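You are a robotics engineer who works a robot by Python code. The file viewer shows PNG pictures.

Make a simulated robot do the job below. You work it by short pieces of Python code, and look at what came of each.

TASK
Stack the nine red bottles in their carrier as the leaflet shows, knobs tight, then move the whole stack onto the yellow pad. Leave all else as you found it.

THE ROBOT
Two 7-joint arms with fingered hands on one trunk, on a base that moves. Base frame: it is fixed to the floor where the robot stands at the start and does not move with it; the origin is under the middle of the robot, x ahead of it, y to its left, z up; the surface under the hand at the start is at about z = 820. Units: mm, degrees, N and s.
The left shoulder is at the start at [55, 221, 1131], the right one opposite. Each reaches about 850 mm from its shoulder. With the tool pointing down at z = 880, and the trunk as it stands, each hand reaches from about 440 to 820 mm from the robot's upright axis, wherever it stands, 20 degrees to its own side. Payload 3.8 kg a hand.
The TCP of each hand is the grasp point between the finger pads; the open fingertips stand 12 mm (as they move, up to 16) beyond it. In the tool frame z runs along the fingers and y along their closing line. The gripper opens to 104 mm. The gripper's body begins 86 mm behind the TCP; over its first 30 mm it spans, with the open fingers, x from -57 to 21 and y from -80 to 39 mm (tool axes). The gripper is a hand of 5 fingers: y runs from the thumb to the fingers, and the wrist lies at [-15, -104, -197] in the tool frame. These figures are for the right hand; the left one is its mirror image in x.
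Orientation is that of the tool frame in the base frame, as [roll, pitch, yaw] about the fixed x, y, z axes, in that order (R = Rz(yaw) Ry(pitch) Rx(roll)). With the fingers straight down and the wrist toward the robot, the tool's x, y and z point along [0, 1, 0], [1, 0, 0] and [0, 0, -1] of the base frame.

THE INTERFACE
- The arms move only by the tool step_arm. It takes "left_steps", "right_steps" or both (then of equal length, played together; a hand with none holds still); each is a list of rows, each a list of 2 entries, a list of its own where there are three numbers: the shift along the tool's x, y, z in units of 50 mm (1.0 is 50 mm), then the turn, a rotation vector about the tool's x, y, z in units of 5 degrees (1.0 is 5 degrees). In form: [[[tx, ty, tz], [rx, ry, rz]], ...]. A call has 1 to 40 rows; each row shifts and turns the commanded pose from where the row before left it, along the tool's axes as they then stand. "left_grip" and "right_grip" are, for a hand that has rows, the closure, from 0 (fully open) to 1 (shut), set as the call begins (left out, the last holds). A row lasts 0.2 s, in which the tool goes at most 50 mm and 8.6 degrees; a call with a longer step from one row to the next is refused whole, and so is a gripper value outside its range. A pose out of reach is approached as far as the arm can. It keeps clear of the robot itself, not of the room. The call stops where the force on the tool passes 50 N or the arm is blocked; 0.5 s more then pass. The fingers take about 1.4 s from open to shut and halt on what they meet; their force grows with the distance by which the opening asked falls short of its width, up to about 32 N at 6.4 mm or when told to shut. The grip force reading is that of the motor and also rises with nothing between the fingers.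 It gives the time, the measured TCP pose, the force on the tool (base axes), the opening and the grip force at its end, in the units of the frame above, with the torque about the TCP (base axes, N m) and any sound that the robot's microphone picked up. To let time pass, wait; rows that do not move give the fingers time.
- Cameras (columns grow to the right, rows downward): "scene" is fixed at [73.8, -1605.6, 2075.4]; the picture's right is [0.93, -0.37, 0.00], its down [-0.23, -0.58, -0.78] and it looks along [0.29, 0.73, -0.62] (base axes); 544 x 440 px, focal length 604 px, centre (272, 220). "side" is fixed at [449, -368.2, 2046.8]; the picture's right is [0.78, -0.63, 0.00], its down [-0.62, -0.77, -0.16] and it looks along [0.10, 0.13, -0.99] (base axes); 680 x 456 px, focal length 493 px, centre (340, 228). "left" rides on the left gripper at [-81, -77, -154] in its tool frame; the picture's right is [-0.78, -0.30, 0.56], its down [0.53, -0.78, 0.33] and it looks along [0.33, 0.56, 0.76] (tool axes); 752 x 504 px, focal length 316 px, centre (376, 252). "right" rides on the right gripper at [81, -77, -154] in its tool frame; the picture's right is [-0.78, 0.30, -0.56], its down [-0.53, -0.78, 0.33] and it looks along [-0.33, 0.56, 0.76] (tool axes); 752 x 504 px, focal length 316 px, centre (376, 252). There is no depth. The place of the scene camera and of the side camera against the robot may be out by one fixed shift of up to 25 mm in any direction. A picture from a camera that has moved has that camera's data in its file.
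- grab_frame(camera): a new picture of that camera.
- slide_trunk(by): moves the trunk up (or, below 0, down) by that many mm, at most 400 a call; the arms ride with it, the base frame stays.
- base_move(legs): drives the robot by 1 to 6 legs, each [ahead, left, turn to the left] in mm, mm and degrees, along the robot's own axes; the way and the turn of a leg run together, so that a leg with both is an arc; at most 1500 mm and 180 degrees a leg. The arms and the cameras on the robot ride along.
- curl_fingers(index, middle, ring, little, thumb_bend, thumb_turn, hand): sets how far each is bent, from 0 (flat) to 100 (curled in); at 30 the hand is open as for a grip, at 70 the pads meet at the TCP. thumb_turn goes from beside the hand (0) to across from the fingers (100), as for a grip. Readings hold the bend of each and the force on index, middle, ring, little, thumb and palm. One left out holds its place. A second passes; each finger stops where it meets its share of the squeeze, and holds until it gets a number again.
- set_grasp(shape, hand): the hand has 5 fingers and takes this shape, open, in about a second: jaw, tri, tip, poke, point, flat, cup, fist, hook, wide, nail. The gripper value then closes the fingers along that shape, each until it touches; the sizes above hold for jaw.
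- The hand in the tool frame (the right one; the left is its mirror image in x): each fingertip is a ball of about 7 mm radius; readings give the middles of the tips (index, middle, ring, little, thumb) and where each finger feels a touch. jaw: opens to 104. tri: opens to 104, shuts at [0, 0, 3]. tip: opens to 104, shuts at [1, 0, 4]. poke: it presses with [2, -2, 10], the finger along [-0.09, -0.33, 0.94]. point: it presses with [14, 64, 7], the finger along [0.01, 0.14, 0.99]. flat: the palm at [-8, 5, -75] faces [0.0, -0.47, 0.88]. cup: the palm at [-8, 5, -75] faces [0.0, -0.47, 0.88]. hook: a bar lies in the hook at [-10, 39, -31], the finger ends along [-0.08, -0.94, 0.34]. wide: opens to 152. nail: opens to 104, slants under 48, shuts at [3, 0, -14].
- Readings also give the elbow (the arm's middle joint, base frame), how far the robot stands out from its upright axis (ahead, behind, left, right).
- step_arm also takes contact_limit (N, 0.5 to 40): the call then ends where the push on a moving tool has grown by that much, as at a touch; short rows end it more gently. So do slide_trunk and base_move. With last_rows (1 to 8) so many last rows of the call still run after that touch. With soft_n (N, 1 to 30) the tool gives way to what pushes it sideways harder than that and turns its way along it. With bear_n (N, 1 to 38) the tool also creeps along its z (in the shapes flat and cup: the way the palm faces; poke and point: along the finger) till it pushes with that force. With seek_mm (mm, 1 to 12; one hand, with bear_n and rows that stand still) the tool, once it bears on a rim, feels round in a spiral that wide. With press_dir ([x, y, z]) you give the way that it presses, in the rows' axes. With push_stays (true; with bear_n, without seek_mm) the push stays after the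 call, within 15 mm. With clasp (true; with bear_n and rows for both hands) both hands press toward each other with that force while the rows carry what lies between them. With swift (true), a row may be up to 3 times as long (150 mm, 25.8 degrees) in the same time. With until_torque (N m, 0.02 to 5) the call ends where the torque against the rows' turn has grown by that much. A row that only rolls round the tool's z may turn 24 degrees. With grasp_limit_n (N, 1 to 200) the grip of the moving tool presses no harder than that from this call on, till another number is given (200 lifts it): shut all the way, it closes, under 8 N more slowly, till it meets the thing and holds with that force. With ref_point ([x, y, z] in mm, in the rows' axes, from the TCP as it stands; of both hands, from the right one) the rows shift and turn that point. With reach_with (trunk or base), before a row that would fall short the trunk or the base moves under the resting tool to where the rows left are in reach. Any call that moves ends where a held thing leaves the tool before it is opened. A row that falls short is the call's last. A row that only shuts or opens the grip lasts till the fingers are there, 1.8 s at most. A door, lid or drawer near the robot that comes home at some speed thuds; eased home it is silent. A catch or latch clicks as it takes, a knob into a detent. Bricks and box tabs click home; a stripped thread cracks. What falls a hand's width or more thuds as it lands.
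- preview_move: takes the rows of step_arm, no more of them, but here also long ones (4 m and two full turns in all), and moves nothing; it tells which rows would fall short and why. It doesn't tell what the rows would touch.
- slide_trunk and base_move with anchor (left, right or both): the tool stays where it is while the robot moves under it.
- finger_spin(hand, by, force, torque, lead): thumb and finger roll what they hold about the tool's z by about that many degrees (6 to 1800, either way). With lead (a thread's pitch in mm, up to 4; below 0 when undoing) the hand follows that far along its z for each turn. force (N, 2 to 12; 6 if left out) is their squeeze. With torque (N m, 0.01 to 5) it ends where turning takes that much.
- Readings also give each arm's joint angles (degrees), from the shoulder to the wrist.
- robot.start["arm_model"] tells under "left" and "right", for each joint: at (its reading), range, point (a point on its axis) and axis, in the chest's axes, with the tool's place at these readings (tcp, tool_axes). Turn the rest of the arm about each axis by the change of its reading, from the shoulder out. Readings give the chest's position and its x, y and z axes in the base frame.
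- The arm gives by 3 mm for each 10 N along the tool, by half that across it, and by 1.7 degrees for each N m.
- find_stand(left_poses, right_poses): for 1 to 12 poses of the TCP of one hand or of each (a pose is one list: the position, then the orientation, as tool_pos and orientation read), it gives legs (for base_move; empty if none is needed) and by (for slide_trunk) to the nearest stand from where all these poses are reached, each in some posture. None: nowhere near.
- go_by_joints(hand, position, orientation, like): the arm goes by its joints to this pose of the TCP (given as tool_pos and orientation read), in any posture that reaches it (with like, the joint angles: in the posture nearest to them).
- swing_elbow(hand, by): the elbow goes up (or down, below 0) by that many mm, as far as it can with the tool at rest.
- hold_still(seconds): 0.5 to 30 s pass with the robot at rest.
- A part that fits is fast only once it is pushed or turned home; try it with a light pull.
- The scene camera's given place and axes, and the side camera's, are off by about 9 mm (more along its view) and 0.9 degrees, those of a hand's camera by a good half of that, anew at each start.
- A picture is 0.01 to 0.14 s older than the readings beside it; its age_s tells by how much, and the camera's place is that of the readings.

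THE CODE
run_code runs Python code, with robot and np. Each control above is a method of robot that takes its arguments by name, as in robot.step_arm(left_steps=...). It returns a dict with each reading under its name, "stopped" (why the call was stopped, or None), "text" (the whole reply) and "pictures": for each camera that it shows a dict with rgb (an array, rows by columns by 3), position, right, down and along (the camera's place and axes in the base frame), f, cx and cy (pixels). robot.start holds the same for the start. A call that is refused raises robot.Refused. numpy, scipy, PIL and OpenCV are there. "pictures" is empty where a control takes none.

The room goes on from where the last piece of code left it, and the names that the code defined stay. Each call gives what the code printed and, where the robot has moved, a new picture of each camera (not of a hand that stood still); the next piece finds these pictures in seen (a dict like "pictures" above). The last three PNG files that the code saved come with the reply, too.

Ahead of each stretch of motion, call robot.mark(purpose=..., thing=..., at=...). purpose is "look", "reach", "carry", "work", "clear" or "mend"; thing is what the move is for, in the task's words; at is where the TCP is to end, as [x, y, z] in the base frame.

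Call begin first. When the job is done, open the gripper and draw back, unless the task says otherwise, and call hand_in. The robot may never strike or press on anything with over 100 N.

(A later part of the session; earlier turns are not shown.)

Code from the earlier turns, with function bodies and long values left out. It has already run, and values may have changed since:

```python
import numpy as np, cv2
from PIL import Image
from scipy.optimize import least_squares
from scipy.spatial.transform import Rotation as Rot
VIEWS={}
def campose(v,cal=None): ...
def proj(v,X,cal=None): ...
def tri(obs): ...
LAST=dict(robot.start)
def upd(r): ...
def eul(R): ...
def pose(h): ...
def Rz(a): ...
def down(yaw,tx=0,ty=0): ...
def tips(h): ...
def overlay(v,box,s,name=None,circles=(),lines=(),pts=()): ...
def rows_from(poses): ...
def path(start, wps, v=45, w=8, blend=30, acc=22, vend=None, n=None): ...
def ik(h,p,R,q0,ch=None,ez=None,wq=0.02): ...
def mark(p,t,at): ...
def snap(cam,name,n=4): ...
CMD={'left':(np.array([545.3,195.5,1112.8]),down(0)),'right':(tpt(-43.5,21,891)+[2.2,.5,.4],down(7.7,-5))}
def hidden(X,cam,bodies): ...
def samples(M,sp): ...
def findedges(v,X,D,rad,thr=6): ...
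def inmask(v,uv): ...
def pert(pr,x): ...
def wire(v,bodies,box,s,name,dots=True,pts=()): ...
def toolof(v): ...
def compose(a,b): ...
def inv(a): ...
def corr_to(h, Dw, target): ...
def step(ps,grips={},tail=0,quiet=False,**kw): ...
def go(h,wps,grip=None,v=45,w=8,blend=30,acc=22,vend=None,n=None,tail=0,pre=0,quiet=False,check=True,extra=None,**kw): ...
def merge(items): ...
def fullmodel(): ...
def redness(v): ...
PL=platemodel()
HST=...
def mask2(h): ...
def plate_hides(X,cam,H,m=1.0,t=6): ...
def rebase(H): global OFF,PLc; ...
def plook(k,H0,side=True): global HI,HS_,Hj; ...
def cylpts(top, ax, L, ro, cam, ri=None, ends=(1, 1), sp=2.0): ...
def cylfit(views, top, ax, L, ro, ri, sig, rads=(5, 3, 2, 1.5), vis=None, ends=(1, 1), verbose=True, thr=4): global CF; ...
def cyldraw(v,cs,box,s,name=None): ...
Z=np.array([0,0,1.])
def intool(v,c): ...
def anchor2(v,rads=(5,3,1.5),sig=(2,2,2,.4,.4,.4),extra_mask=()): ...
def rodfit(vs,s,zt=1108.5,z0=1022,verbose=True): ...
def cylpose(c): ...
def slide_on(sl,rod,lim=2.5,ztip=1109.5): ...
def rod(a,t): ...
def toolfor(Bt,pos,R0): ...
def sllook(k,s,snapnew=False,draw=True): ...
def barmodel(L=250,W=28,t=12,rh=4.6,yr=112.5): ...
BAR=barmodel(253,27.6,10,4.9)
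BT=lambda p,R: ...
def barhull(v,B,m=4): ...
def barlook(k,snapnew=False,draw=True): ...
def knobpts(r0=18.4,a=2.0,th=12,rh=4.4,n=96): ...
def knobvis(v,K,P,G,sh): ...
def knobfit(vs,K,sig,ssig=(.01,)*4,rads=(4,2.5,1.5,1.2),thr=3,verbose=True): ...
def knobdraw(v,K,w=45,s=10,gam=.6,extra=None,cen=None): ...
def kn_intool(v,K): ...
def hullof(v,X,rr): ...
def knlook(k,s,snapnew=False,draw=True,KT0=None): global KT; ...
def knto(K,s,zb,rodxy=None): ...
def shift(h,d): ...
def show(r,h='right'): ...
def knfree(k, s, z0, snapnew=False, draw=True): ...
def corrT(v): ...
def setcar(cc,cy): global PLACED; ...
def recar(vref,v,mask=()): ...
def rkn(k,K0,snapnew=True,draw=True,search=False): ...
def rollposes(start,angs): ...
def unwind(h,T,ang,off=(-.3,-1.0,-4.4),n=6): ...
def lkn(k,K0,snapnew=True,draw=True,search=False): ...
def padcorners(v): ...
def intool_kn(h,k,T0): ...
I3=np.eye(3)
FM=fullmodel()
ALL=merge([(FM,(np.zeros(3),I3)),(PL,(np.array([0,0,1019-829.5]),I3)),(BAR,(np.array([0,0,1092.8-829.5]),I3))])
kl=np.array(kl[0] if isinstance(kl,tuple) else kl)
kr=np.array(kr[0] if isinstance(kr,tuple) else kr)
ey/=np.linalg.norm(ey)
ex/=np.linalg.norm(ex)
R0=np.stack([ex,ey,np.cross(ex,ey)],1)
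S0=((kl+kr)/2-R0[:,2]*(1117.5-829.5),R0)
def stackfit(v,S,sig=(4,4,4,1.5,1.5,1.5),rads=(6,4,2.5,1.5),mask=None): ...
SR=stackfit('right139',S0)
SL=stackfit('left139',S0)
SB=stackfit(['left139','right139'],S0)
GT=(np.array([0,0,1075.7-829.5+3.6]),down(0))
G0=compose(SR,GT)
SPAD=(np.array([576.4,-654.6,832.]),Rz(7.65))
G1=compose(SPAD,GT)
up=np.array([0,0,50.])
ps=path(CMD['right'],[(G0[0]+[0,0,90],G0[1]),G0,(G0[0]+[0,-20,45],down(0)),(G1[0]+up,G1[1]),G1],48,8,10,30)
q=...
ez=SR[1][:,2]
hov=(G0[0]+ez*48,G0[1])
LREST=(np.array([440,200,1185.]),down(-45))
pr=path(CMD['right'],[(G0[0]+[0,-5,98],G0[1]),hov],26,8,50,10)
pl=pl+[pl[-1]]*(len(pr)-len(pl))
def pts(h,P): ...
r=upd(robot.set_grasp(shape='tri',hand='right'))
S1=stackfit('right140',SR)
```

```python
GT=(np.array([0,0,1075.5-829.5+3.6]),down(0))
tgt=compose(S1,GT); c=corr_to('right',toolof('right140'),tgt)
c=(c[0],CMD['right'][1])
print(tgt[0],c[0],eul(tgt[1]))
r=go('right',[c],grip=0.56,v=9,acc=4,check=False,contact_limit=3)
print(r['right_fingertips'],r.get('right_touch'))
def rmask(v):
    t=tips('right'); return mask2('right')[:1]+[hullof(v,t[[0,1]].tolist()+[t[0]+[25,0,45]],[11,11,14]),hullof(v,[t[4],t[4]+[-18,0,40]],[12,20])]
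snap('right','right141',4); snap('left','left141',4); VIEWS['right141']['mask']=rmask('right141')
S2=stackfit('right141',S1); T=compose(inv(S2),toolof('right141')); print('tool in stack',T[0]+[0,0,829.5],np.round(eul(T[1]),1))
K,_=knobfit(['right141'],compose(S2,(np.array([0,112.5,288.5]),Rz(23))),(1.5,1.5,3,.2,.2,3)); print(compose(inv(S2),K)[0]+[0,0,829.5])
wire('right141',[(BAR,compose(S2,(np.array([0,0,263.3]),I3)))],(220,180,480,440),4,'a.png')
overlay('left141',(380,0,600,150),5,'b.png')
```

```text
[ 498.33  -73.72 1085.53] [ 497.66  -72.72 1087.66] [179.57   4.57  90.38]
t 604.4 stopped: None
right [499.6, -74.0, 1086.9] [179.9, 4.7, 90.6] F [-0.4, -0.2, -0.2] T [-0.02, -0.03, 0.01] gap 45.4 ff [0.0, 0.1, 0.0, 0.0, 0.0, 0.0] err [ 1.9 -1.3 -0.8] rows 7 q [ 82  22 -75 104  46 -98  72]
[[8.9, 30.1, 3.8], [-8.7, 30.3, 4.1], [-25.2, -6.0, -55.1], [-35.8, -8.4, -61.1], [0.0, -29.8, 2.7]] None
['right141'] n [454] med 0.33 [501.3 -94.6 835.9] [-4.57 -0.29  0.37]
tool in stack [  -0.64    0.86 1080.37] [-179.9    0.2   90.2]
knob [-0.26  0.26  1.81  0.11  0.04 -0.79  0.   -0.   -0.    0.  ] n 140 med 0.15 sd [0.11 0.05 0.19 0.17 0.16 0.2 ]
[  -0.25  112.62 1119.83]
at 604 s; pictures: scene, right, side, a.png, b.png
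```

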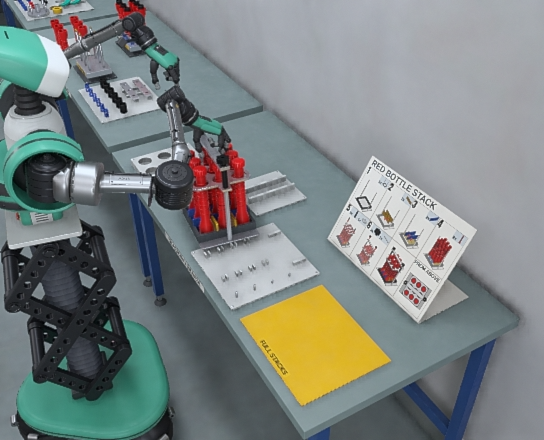

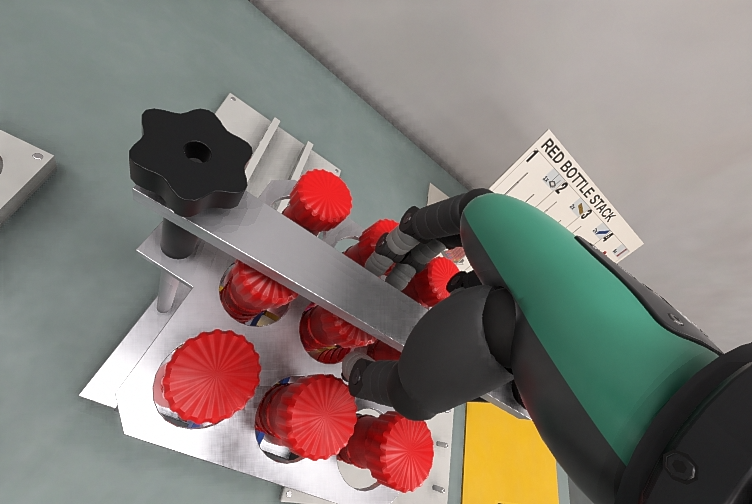

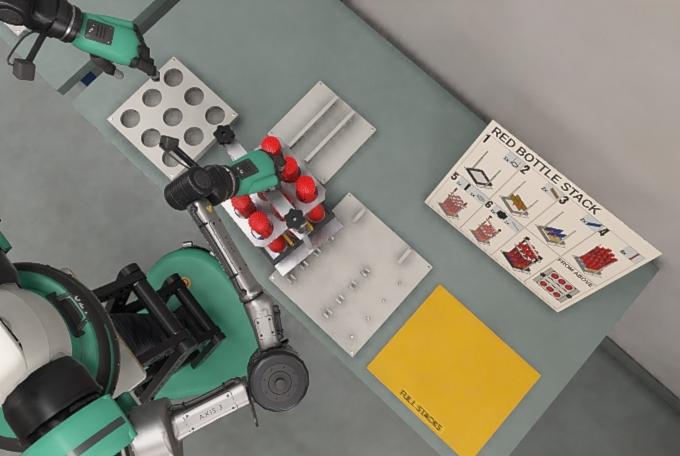

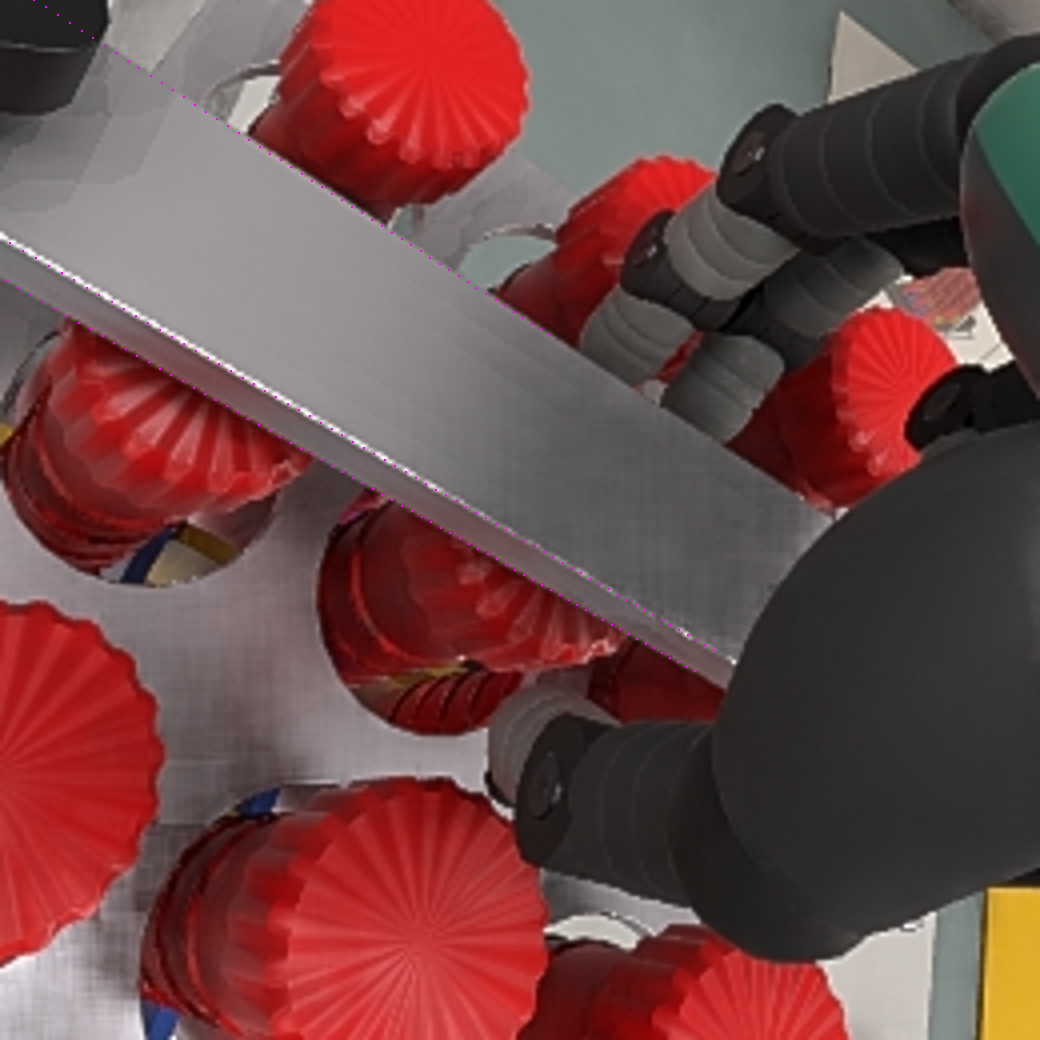

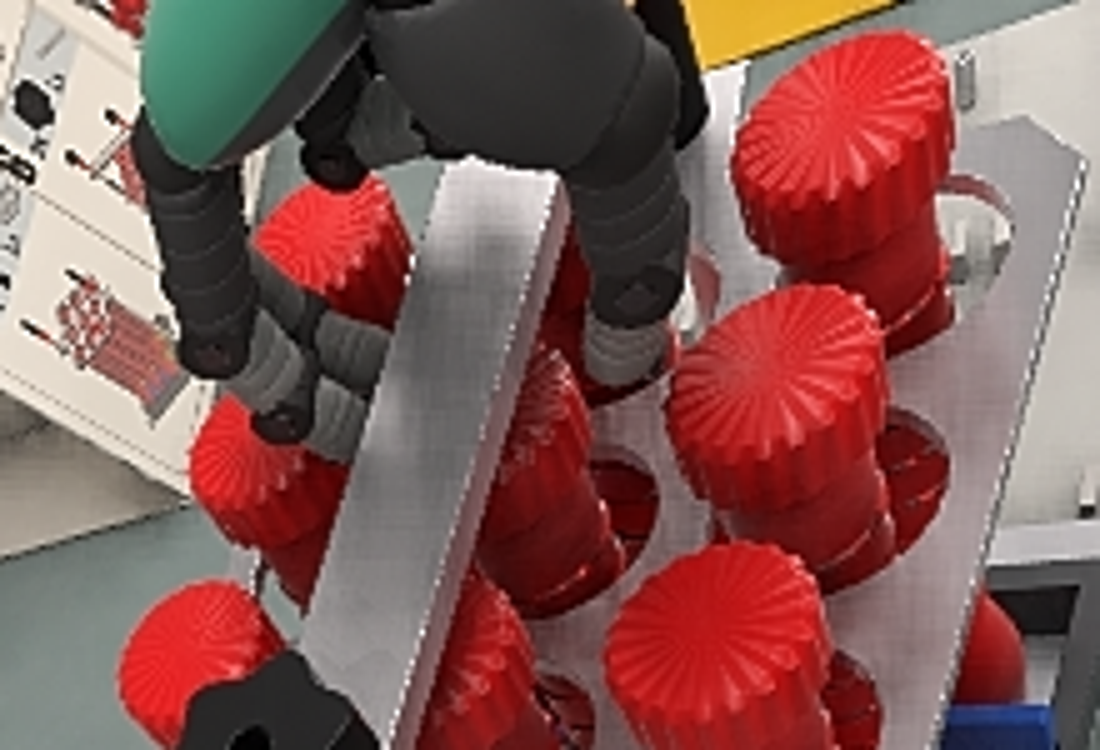

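```python
p,R=CMD['right']; c=(p+R@[0,0.4,1.2],R)
r=step({'right':[CMD['right']]+[c]*9},{'right':1.0},grasp_limit_n=200)
print(r['right_fingertips'],r.get('right_touch'),r['right_finger_force'],r['right_mean force'],r['right_bend'])
snap('right','right142',4); snap('left','left142',4); VIEWS['right142']['mask']=rmask('right142')
S3=stackfit('right142',S2); T=compose(inv(S3),toolof('right142')); print('tool in stack',T[0]+[0,0,829.5],np.round(eul(T[1]),1))
print((T[0]+[0,0,829.5]+np.array(r['right_fingertips'])[[0,1,4]]@T[1].T).round(1))
wire('right142',[(BAR,compose(S3,(np.array([0,0,263.3]),I3)))],(260,200,460,420),5,'a.png')
overlay('left142',(380,0,600,150),5,'b.png')
```

```text
t 606.7 stopped: None
right [499.0, -75.1, 1078.4] [-178.8, 4.8, 90.4] F [-0.4, -2.5, -16.5] T [-0.14, 1.73, 0.57] gap 9.2 ff [0.0, 0.0, 0.1, 0.1, 0.0, 0.1] err [ 0.9 -2.3 -8.1] rows 9 q [ 82  22 -75 104  46 -98  72]
[[7.3, 0.7, -0.9], [-9.8, -3.8, -2.0], [-23.8, -6.9, -58.0], [-35.6, -8.5, -64.1], [1.3, -10.1, 1.0]] None 31.8 [0.29, 0.2, -1.36] [73.0, 74.0, 97.0, 98.0, 65.0, 100.0]
['right142'] n [230] med 0.68 [502.3 -96.7 840.1] [-4.73 -0.66  0.68]
tool in stack [  -0.72   -0.46 1073.83] [-177.2    4.    90.1]
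[[   0.     6.9 1074.2]
 [  -4.4  -10.1 1076.7]
 [ -10.9    0.8 1073.2]]
at 608 s; pictures: scene, right, side, a.png, b.png
```

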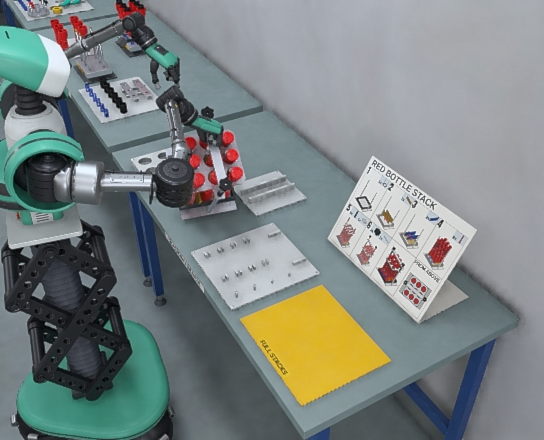

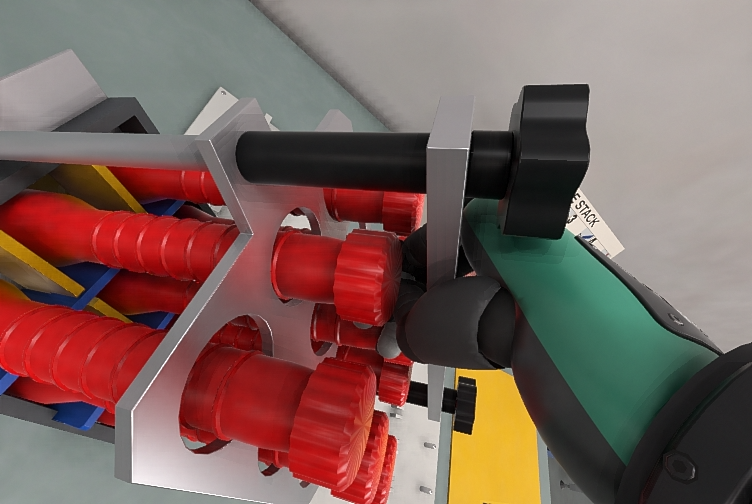

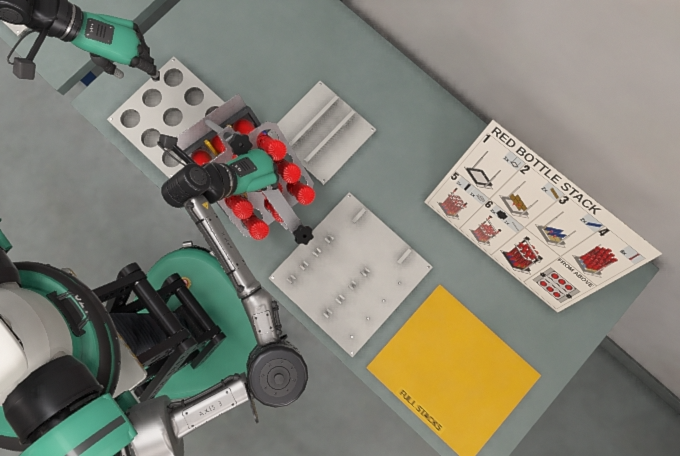

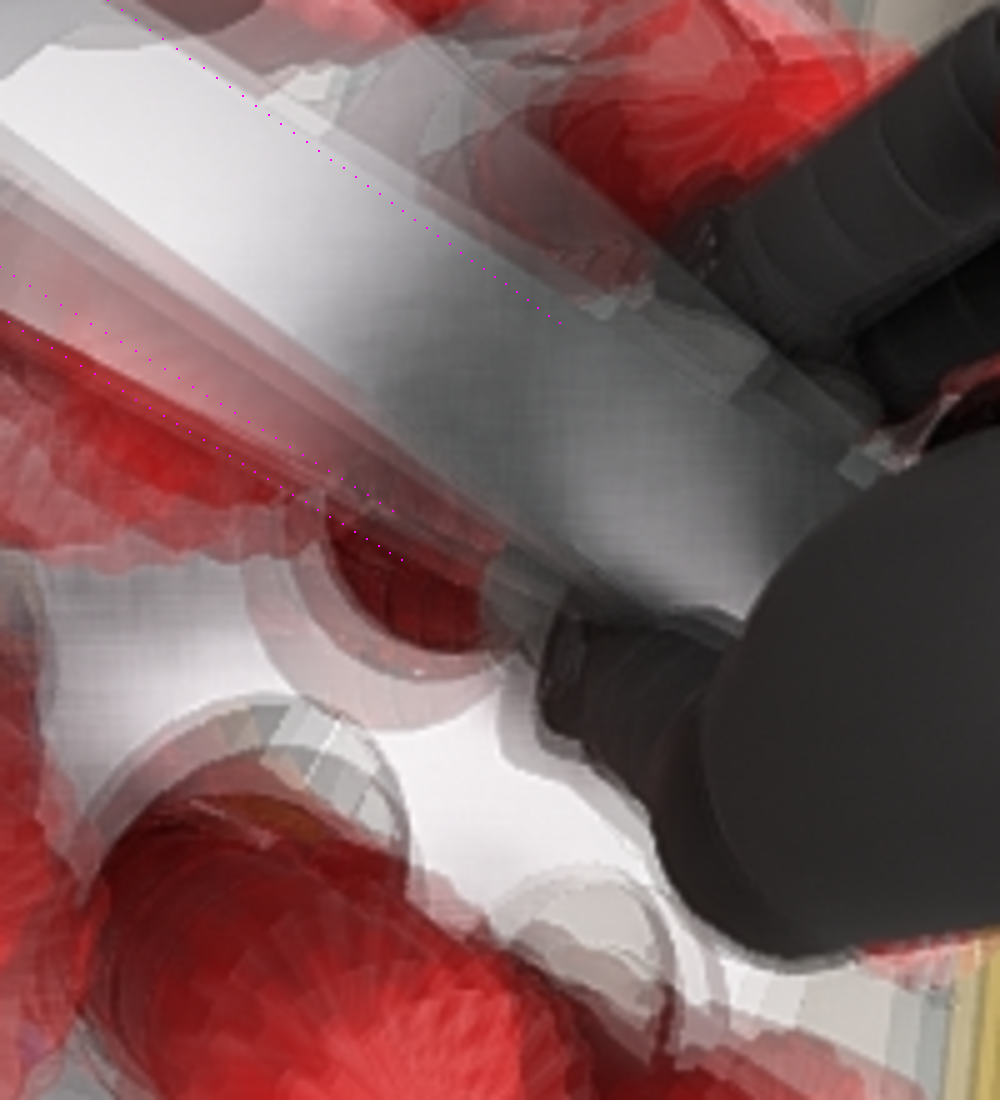

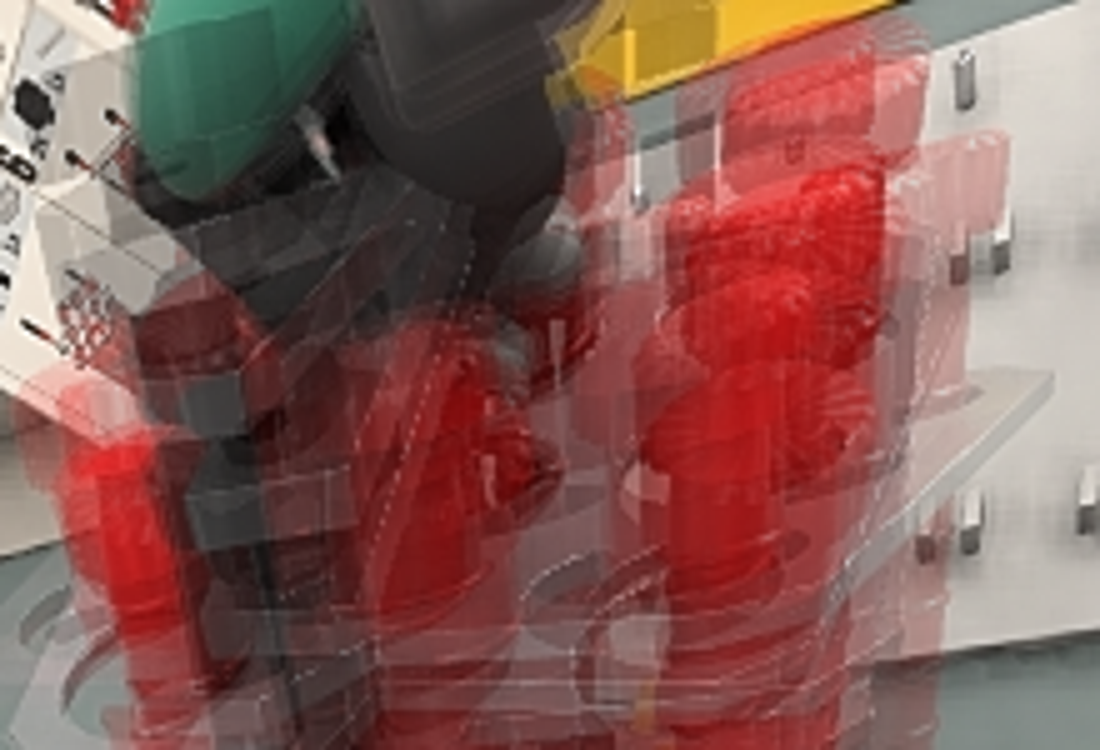

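```python
r=upd(robot.hold_still(seconds=1.0)); show(r); print(r['left_ft_force'])
for c in('right','left','scene','side'): snap(c,c+'143',1)
overlay('scene143',(130,70,330,270),5,'a.png')
Image.fromarray(VIEWS['left143']['rgb']).resize((1504,1008),Image.BICUBIC).save('b.png')
Image.fromarray(VIEWS['right143']['rgb']).resize((1504,1008),Image.BICUBIC).save('c.png')
```

```text
clock: 611.9
right_tool_pos: [498.2, -73.4, 1086.9]
right_orientation: [178.1, 5.4, 90.4]
right_ft_force: [-2.2, 2.0, 3.0]
right_mean force: [-1.99, 0.06, 2.9]
right_torque: [-0.07, -0.33, 0.06]
right_finger_gap: 0.0
right_finger_force: 31.3
right_shape: tri
right_bend: [74.0, 79.0, 100.0, 100.0, 89.0, 100.0]
right_finger forces: [0.1, 2.5, 0.4, 0.1, 2.4, 0.1]
right_fingertips: [[7.1, -6.4, -0.1], [-10.4, -17.3, -10.1], [-25.4, -3.0, -66.3], [-37.6, -5.6, -71.0], [2.0, 23.2, -13.1]]
right_touch: [-, [-14.0, -13.5, -5.1], [-25.5, 8.2, -38.8], -, [1.4, -12.8, -52.1]]
right_joint angles: [82.7, 21.5, -75.8, 105.2, 44.2, -98.5, 71.9]
right_elbow: [314.2, -381.4, 1213.6]
[0.1, 0.2, 0.6]
at 613 s; pictures: scene, right, side, a.png, b.png, c.png
```

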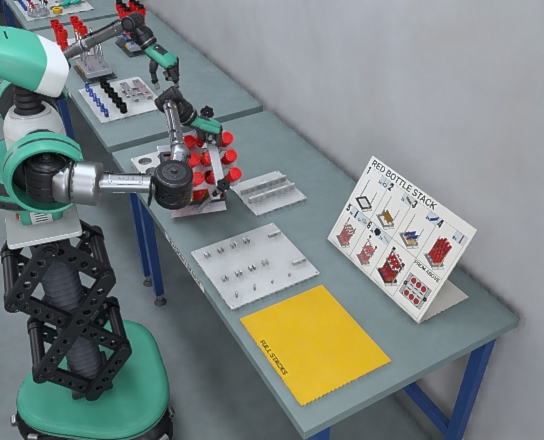

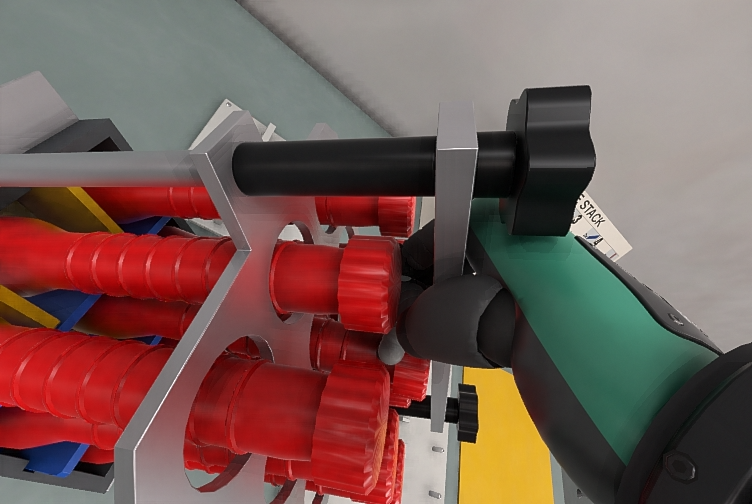

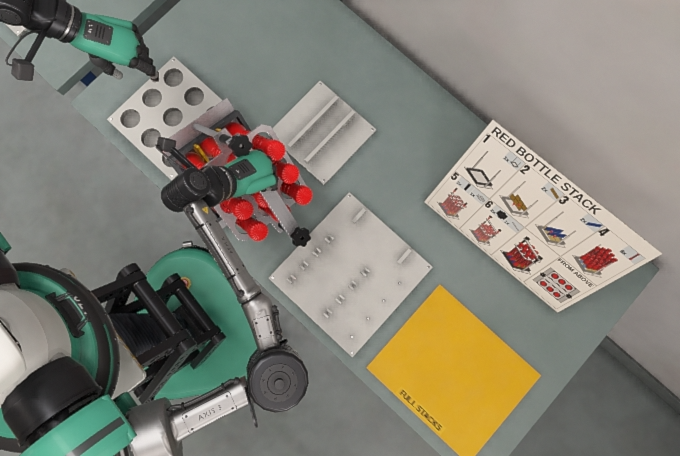

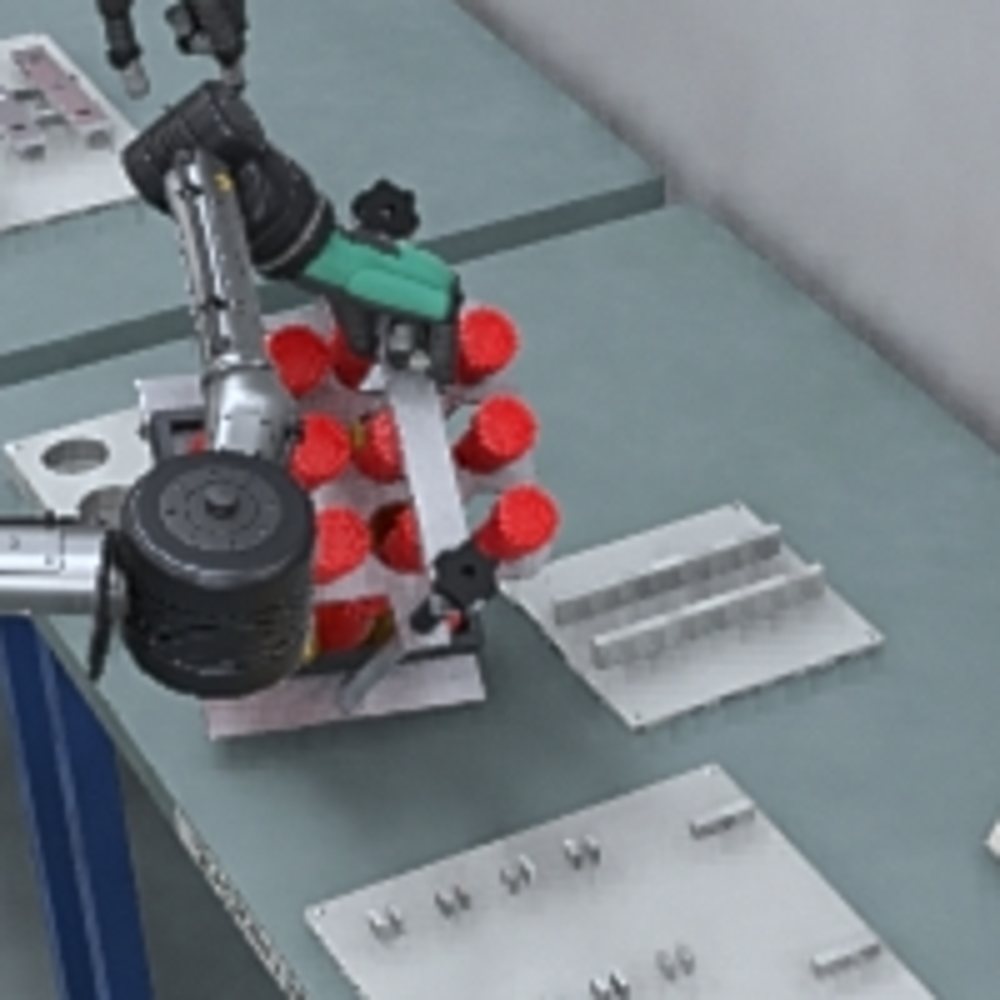

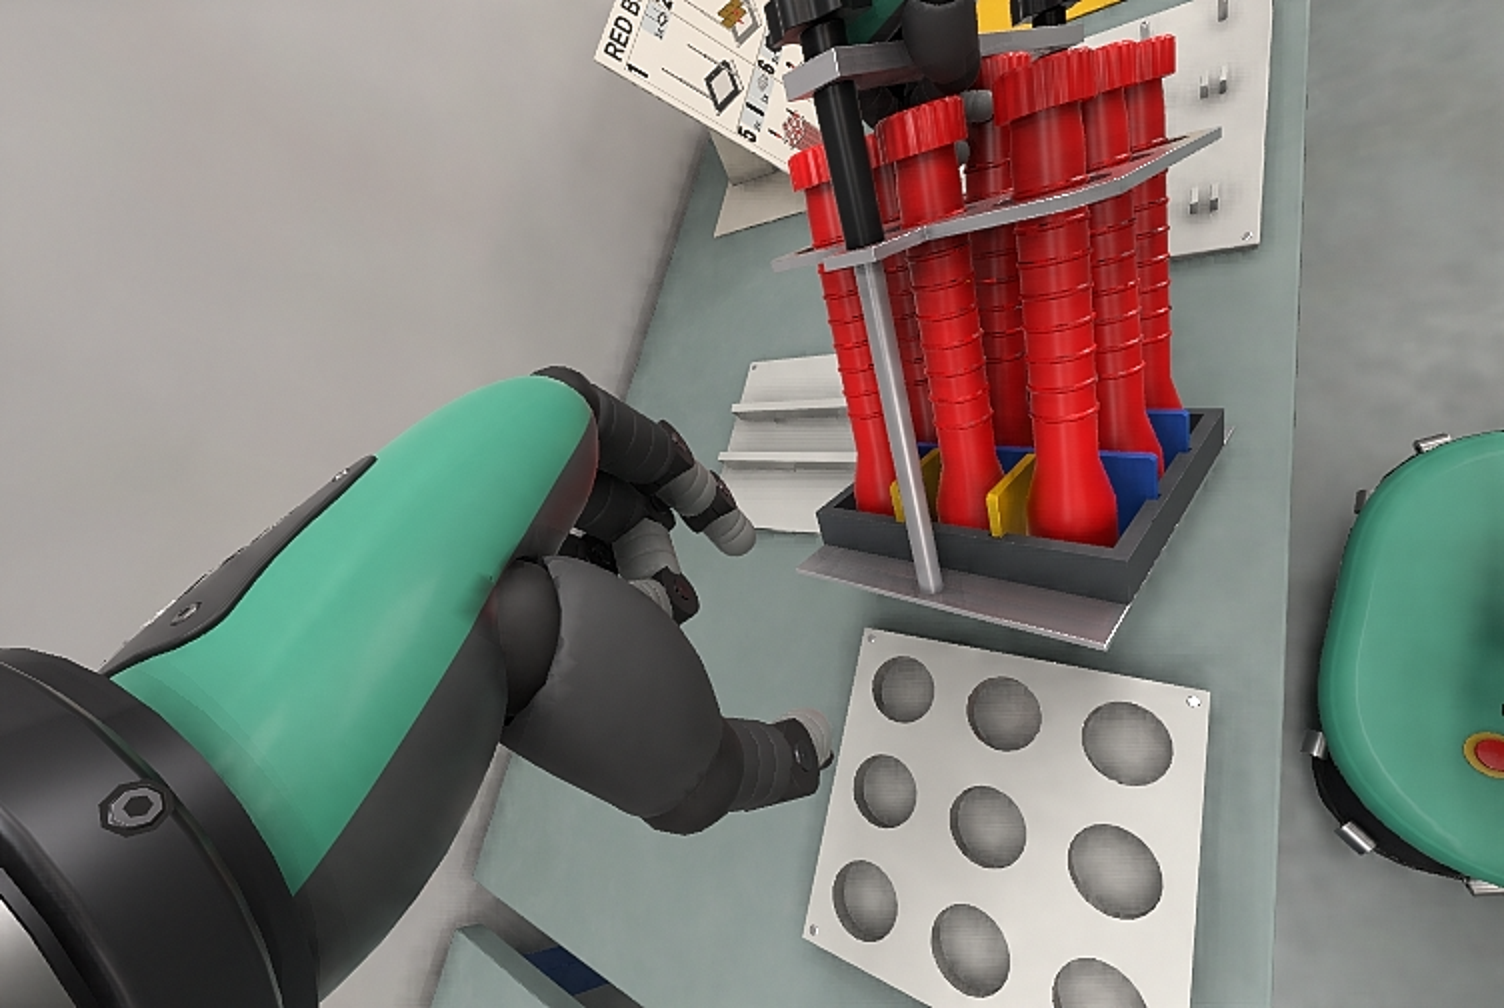

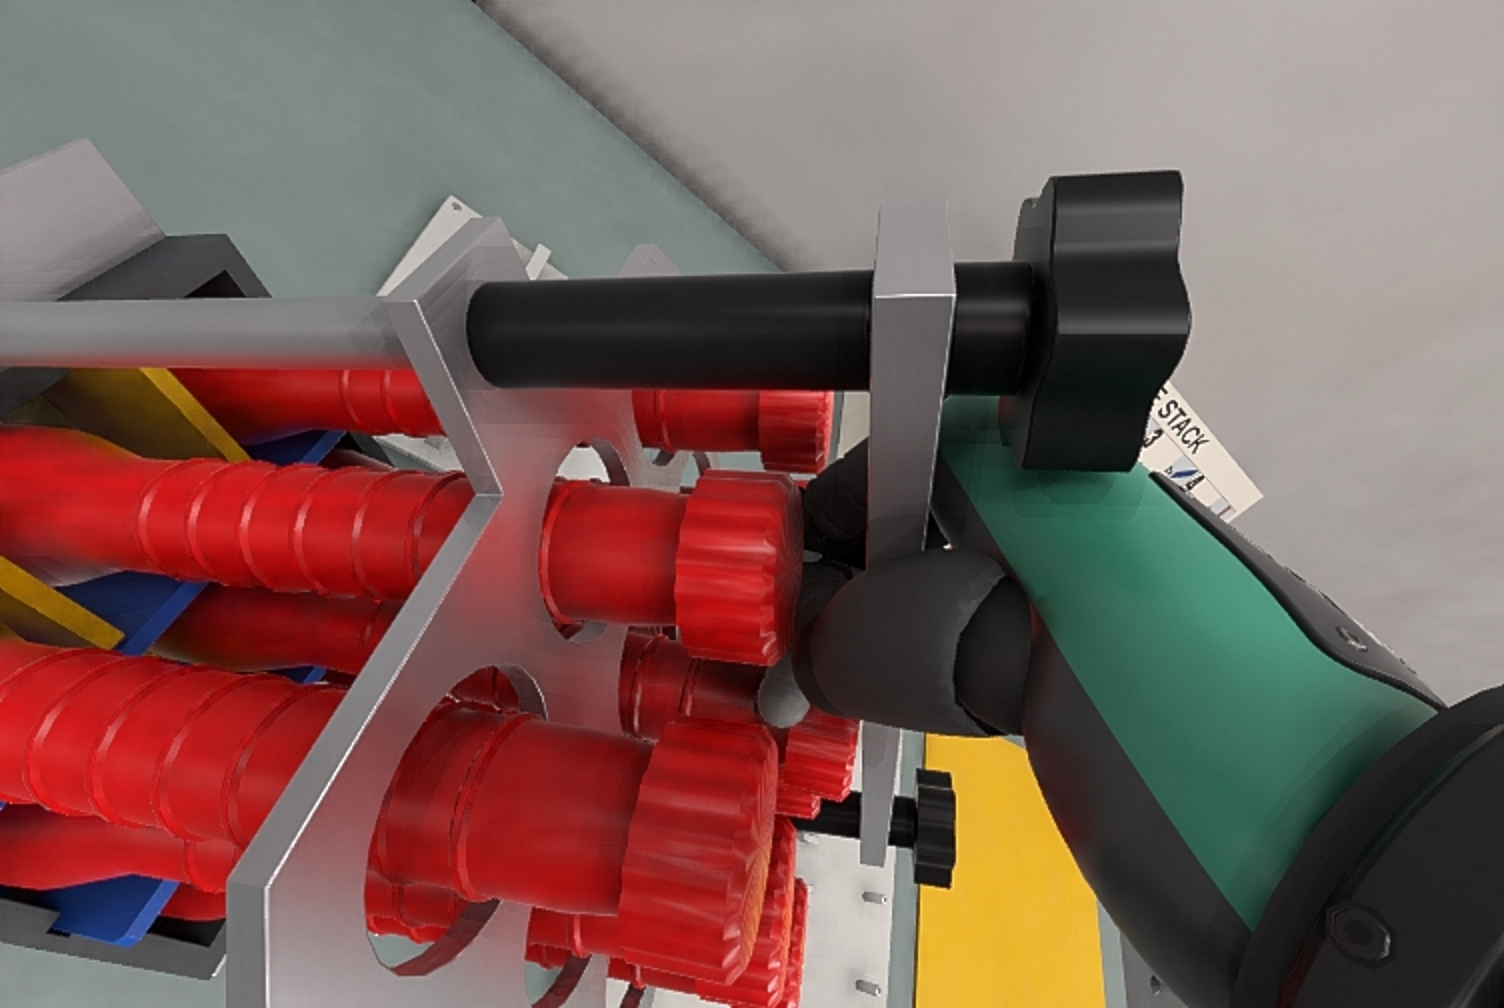

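```python
from scipy.optimize import least_squares
# hand-picked points (2x pictures) with their places in the stack frame (floor = 0)
zb=263.3; zp=189.5
obs=[('right143',(876,294),(-13.8,126.5,zb-10)),('right143',(954,295),(-13.8,126.5,zb)),('right143',(415,299),(-14,128,zp)),('right143',(502,494),(-18,92,zp)),('right143',(268,887),(-80,92,zp)),
     ('left143',(1106,646),(-95,124.5,0)),('left143',(798,571),(95,124.5,0)),('left143',(1234,424),(-95,-124.5,0)),('scene143',None,None)]
obs=[(v,np.array(uv)/2,np.array(X,float)) for v,uv,X in obs if uv]
obs+=[('scene143',np.array([130+211/5,70+738/5]),np.array([-95,-124.5,0.])),('scene143',np.array([130+485/5,70+698/5]),np.array([95,-124.5,0.]))]
def f(x):
    R=Rot.from_euler('xyz',x[3:],degrees=True).as_matrix(); return np.concatenate([proj(v,x[:3]+R@X).ravel()-uv for v,uv,X in obs])
s=least_squares(f,[470,70,890,30,0,0],loss='soft_l1'); print(s.x.round(1),s.fun.round(1))
S4=(s.x[:3],Rot.from_euler('xyz',s.x[3:],degrees=True).as_matrix())
VIEWS['right143']['mask']=[np.array([[400,230],[470,200],[752,300],[752,504],[600,504],[500,370],[400,365],[380,350]],np.int32)]; VIEWS['left143']['mask']=mask2('left')[:1]
S4=stackfit(['left143','right143'],S4)
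for a in(1,-1):
    for b in(1,-1): print(a,b,(S4[0]+S4[1]@[a*95,b*124.5,-5.5]).round(1))
T4=compose(inv(S4),toolof('right143')); print('tool in stack',(T4[0]+[0,0,829.5]).round(1),np.round(eul(T4[1]),1))
Bt=compose(inv(toolof('right143')),compose(S4,(np.array([0,0,zb-5]),I3))); print('bar centre in tool',Bt[0].round(1),'axes\n',Bt[1].round(2))
print('tips in stack',(T4[0]+[0,0,829.5]+np.array(LAST['right_fingertips'])@T4[1].T).round(1))
print('touch in stack',[(T4[0]+[0,0,829.5]+T4[1]@np.array(t)).round(1) for t in LAST['right_touch'] if t is not None])
wire('left143',[(ALL,S4)],(370,0,650,350),4,'a.png'); wire('right143',[(ALL,S4)],(0,50,620,504),2,'b.png')
```

```text
[463.6  61.8 916.9  40.8   7.7   1.6] [-1.2  1.5  2.6  0.3 -0.9 -1.7  0.8 -0.7 -0.1 -0.4  1.  -0.8  0.7 -0.7  0.5  0.5  0.6  0.7  0.2  0.7]
['left143', 'right143'] n [696, 292] med 0.34 [463.5  62.  917.5] [40.9   7.71  1.2 ]
1 1 [565.9 161.9 981.4]
1 -1 [548.  -26.8 819.9]
-1 1 [ 377.7  157.9 1006.9]
-1 -1 [359.8 -30.7 845.4]
tool in stack [   9.2    9.8 1048.9] [169.3  46.3  88.1]
bar centre in tool [-35.1  -5.1 -20.9] axes
 [[ 0.02  0.69 -0.72]
 [ 0.99  0.1   0.13]
 [ 0.16 -0.72 -0.68]]
tips in stack [[   3.1   14.1 1043. ]
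 [  -9.7    8.1 1061.1]
 [  -5.1   39.4 1111.9]
 [  -8.7   34.1 1123.6]
 [  30.    22.9 1059.4]]
touch in stack [array([  -5.2,    2.4, 1060.8]), array([  10.4,   20.8, 1094.8]), array([ -11.8,   46.8, 1081.6])]
at 613 s; pictures: a.png, b.png
```

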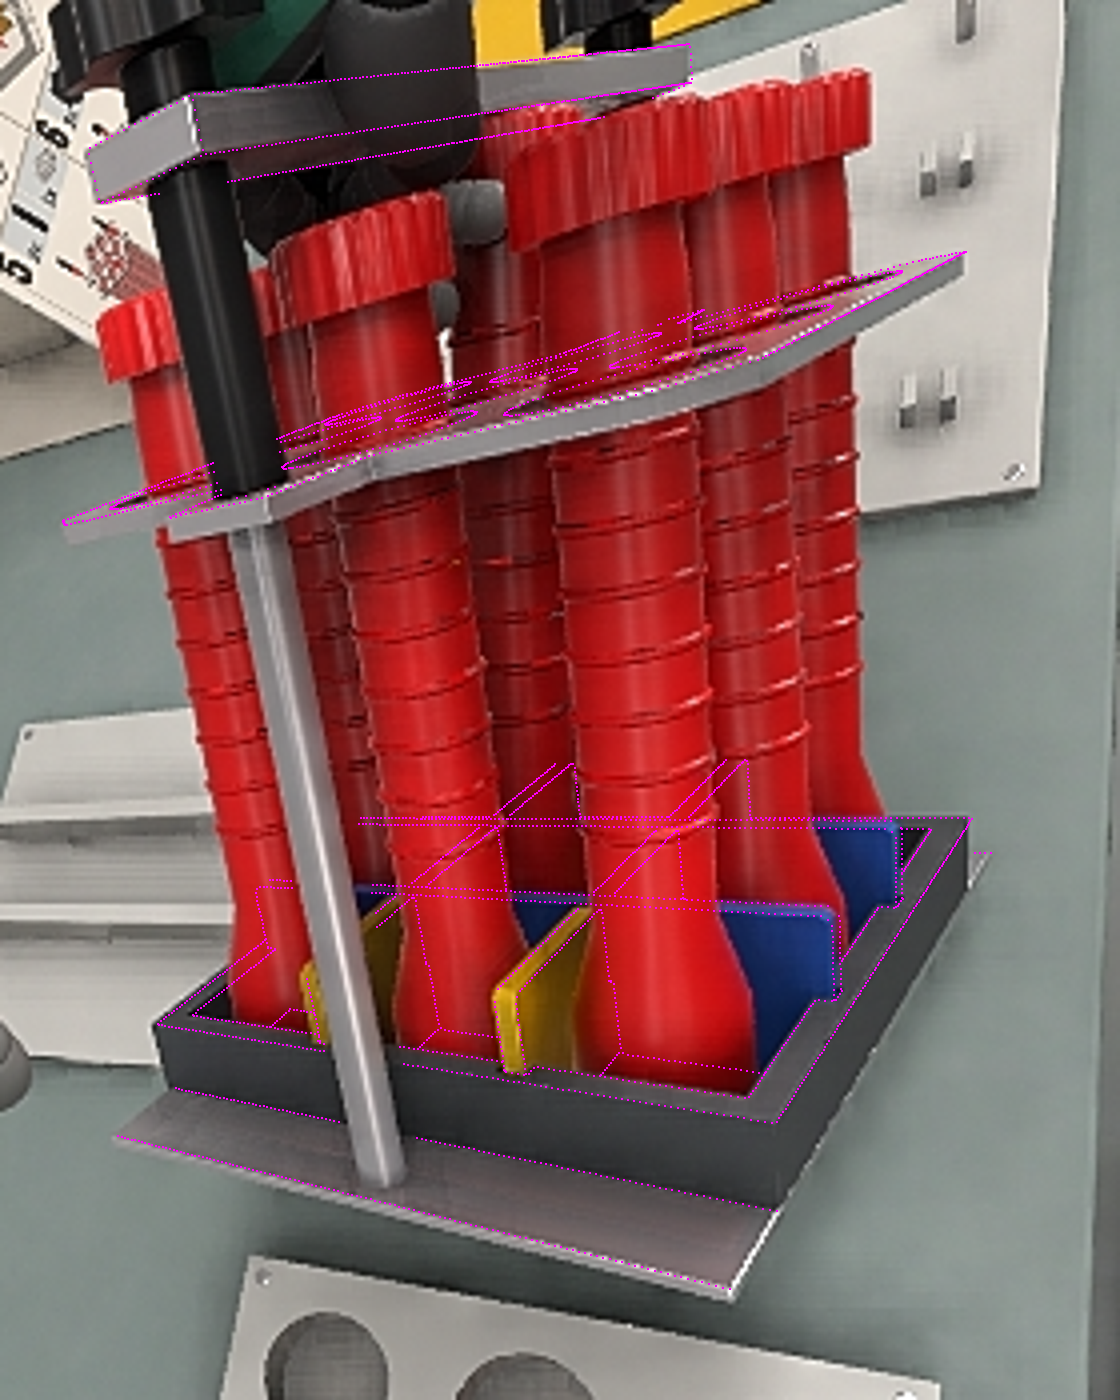

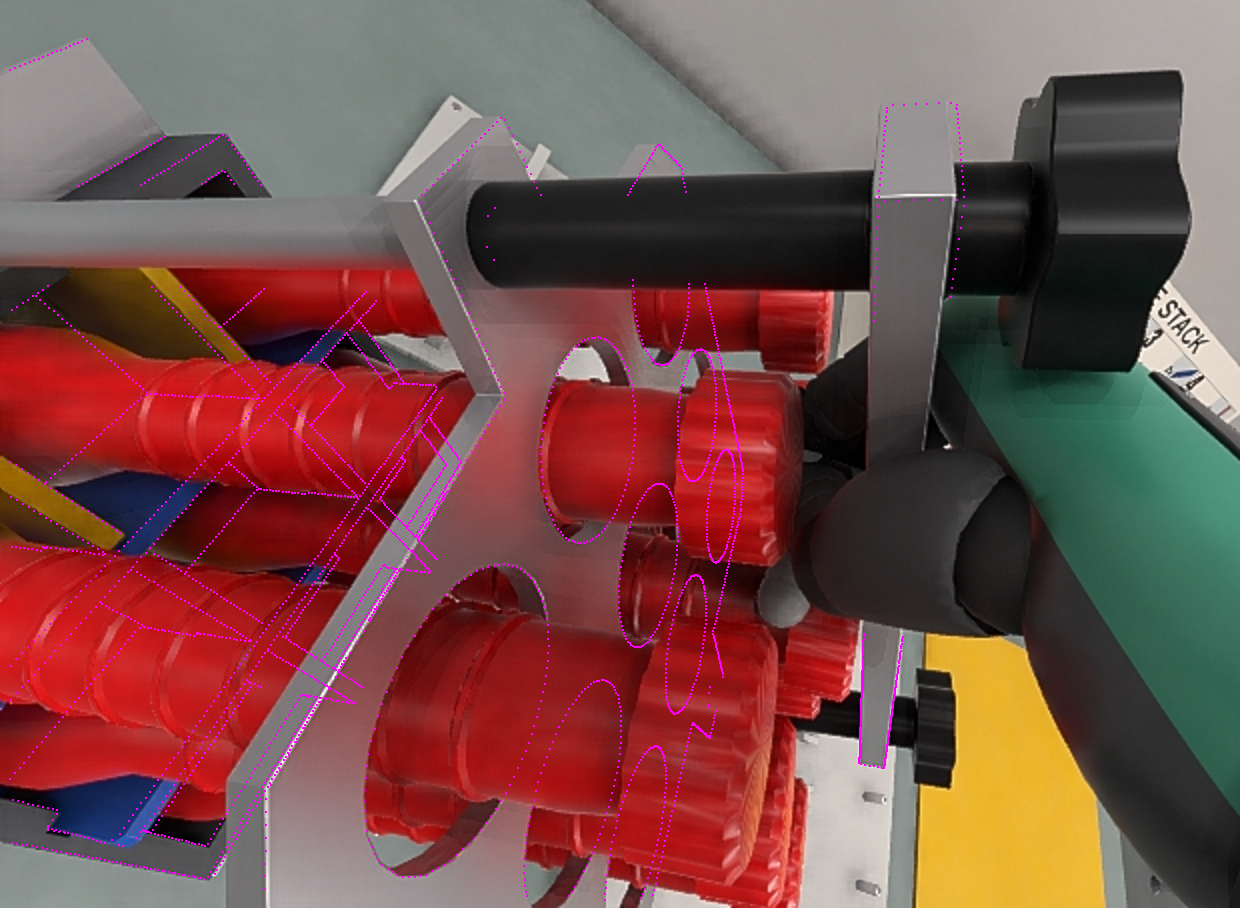

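```python
snap('left','left144',1); snap('right','right144',1); VIEWS['right144']['mask']=VIEWS['right143']['mask']; VIEWS['left144']['mask']=mask2('left')[:1]
S5=stackfit(['left144','right144'],S4,rads=(4,2.5,1.5))
rk=[tri([('left143',*np.array(a)/2),('side143',*b)]) for a,b in(((864,629),(238,116)),((1210,692),(172,181)),((803,937),(174,57)))]
print('rack',[np.round(x,0).tolist() for x in rk])
TG=compose(inv(S5),toolof('right144'))
cor=np.array([95,-124.5,-5.5]); cw=S5[0]+S5[1]@cor; e0=eul(S5[1]); print(cw,e0)
def Sat(roll,pitch,yaw=None,c=None):
    R=Rot.from_euler('xyz',[roll,pitch,e0[2] if yaw is None else yaw],degrees=True).as_matrix(); return ((cw if c is None else c)-R@cor,R)
seq=[Sat(a,np.interp(a,[28,e0[0]],[0,e0[1]])) for a in np.linspace(e0[0],0,15)]
hp=[compose(S,TG) for S in seq]
q=np.array(LAST['right_joint angles'])
for S,(p,R) in zip(seq,hp):
    q,e=ik('right',p,R,q); print(round(eul(S[1])[0]),p.round(0),q.round(0),round(e,1))
print(robot.preview_move(right_steps=rows_from(hp))['text'])
```

```text
['left144', 'right144'] n [713, 247] med 0.29 [459.   65.1 920. ] [41.84  8.05  2.59]
rack [[573.0, 175.0, 846.0], [340.0, 143.0, 842.0], [541.0, 407.0, 849.0]]
[544.84 -20.21 820.43] [41.84  8.05  2.59]
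42 [ 498.  -72. 1088.] [ 82.  22. -75. 105.  45. -98.  72.] 0.0
39 [ 490.  -59. 1089.] [  84.   18.  -78.  105.   43. -101.   73.] 0.0
36 [ 481.  -46. 1088.] [  85.   15.  -80.  105.   41. -104.   74.] 0.0
33 [ 473.  -33. 1087.] [  86.   11.  -82.  104.   39. -106.   75.] 0.0
30 [ 464.  -19. 1085.] [  87.    7.  -84.  102.   37. -109.   76.] 0.0
27 [ 458.   -6. 1083.] [  87.    3.  -86.  100.   37. -111.   76.] 0.0
24 [ 458.    8. 1081.] [  88.   -1.  -88.   95.   37. -112.   75.] 0.0
21 [ 457.   21. 1079.] [  89.   -6.  -89.   90.   37. -112.   74.] 0.0
18 [ 456.   35. 1077.] [  89.  -10.  -90.   85.   37. -113.   72.] 0.0
15 [ 456.   48. 1073.] [  89.  -14.  -92.   79.   36. -113.   70.] 0.0
12 [ 455.   61. 1069.] [  89.  -19.  -93.   73.   36. -113.   68.] 0.0
9 [ 455.   74. 1064.] [  83.  -23.  -90.   68.   27. -115.   61.] 1.7
6 [ 454.   86. 1059.] [  82.  -23.  -90.   68.   24. -114.   59.] 14.5
3 [ 453.   99. 1053.] [  80.  -23.  -90.   69.   21. -113.   57.] 27.1
0 [ 453.  111. 1046.] [  78.  -23.  -90.   70.   17. -112.   55.] 39.3
right hand would fall short: row 12, 13, 14 (row 12: joint 2, 6 at its end (1 is at the shoulder); short by 16.0 mm and 3.0 degrees; no clear posture reaches the last pose from here; it does with the base 0.0 mm ahead and 100.0 to the left; it does with the tool turned by [30.0, 4.0, 4.0] degrees about the base axes; with reach_with the robot looks for a place from which the rows are in reach)
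right fingertips at the last pose, as now bent (base frame): [[449.0, 115.0, 1040.0], [435.0, 108.0, 1058.0], [440.0, 140.0, 1108.0], [438.0, 134.0, 1121.0], [475.0, 124.0, 1056.0]]
at 618 s; pictures: scene, side
```

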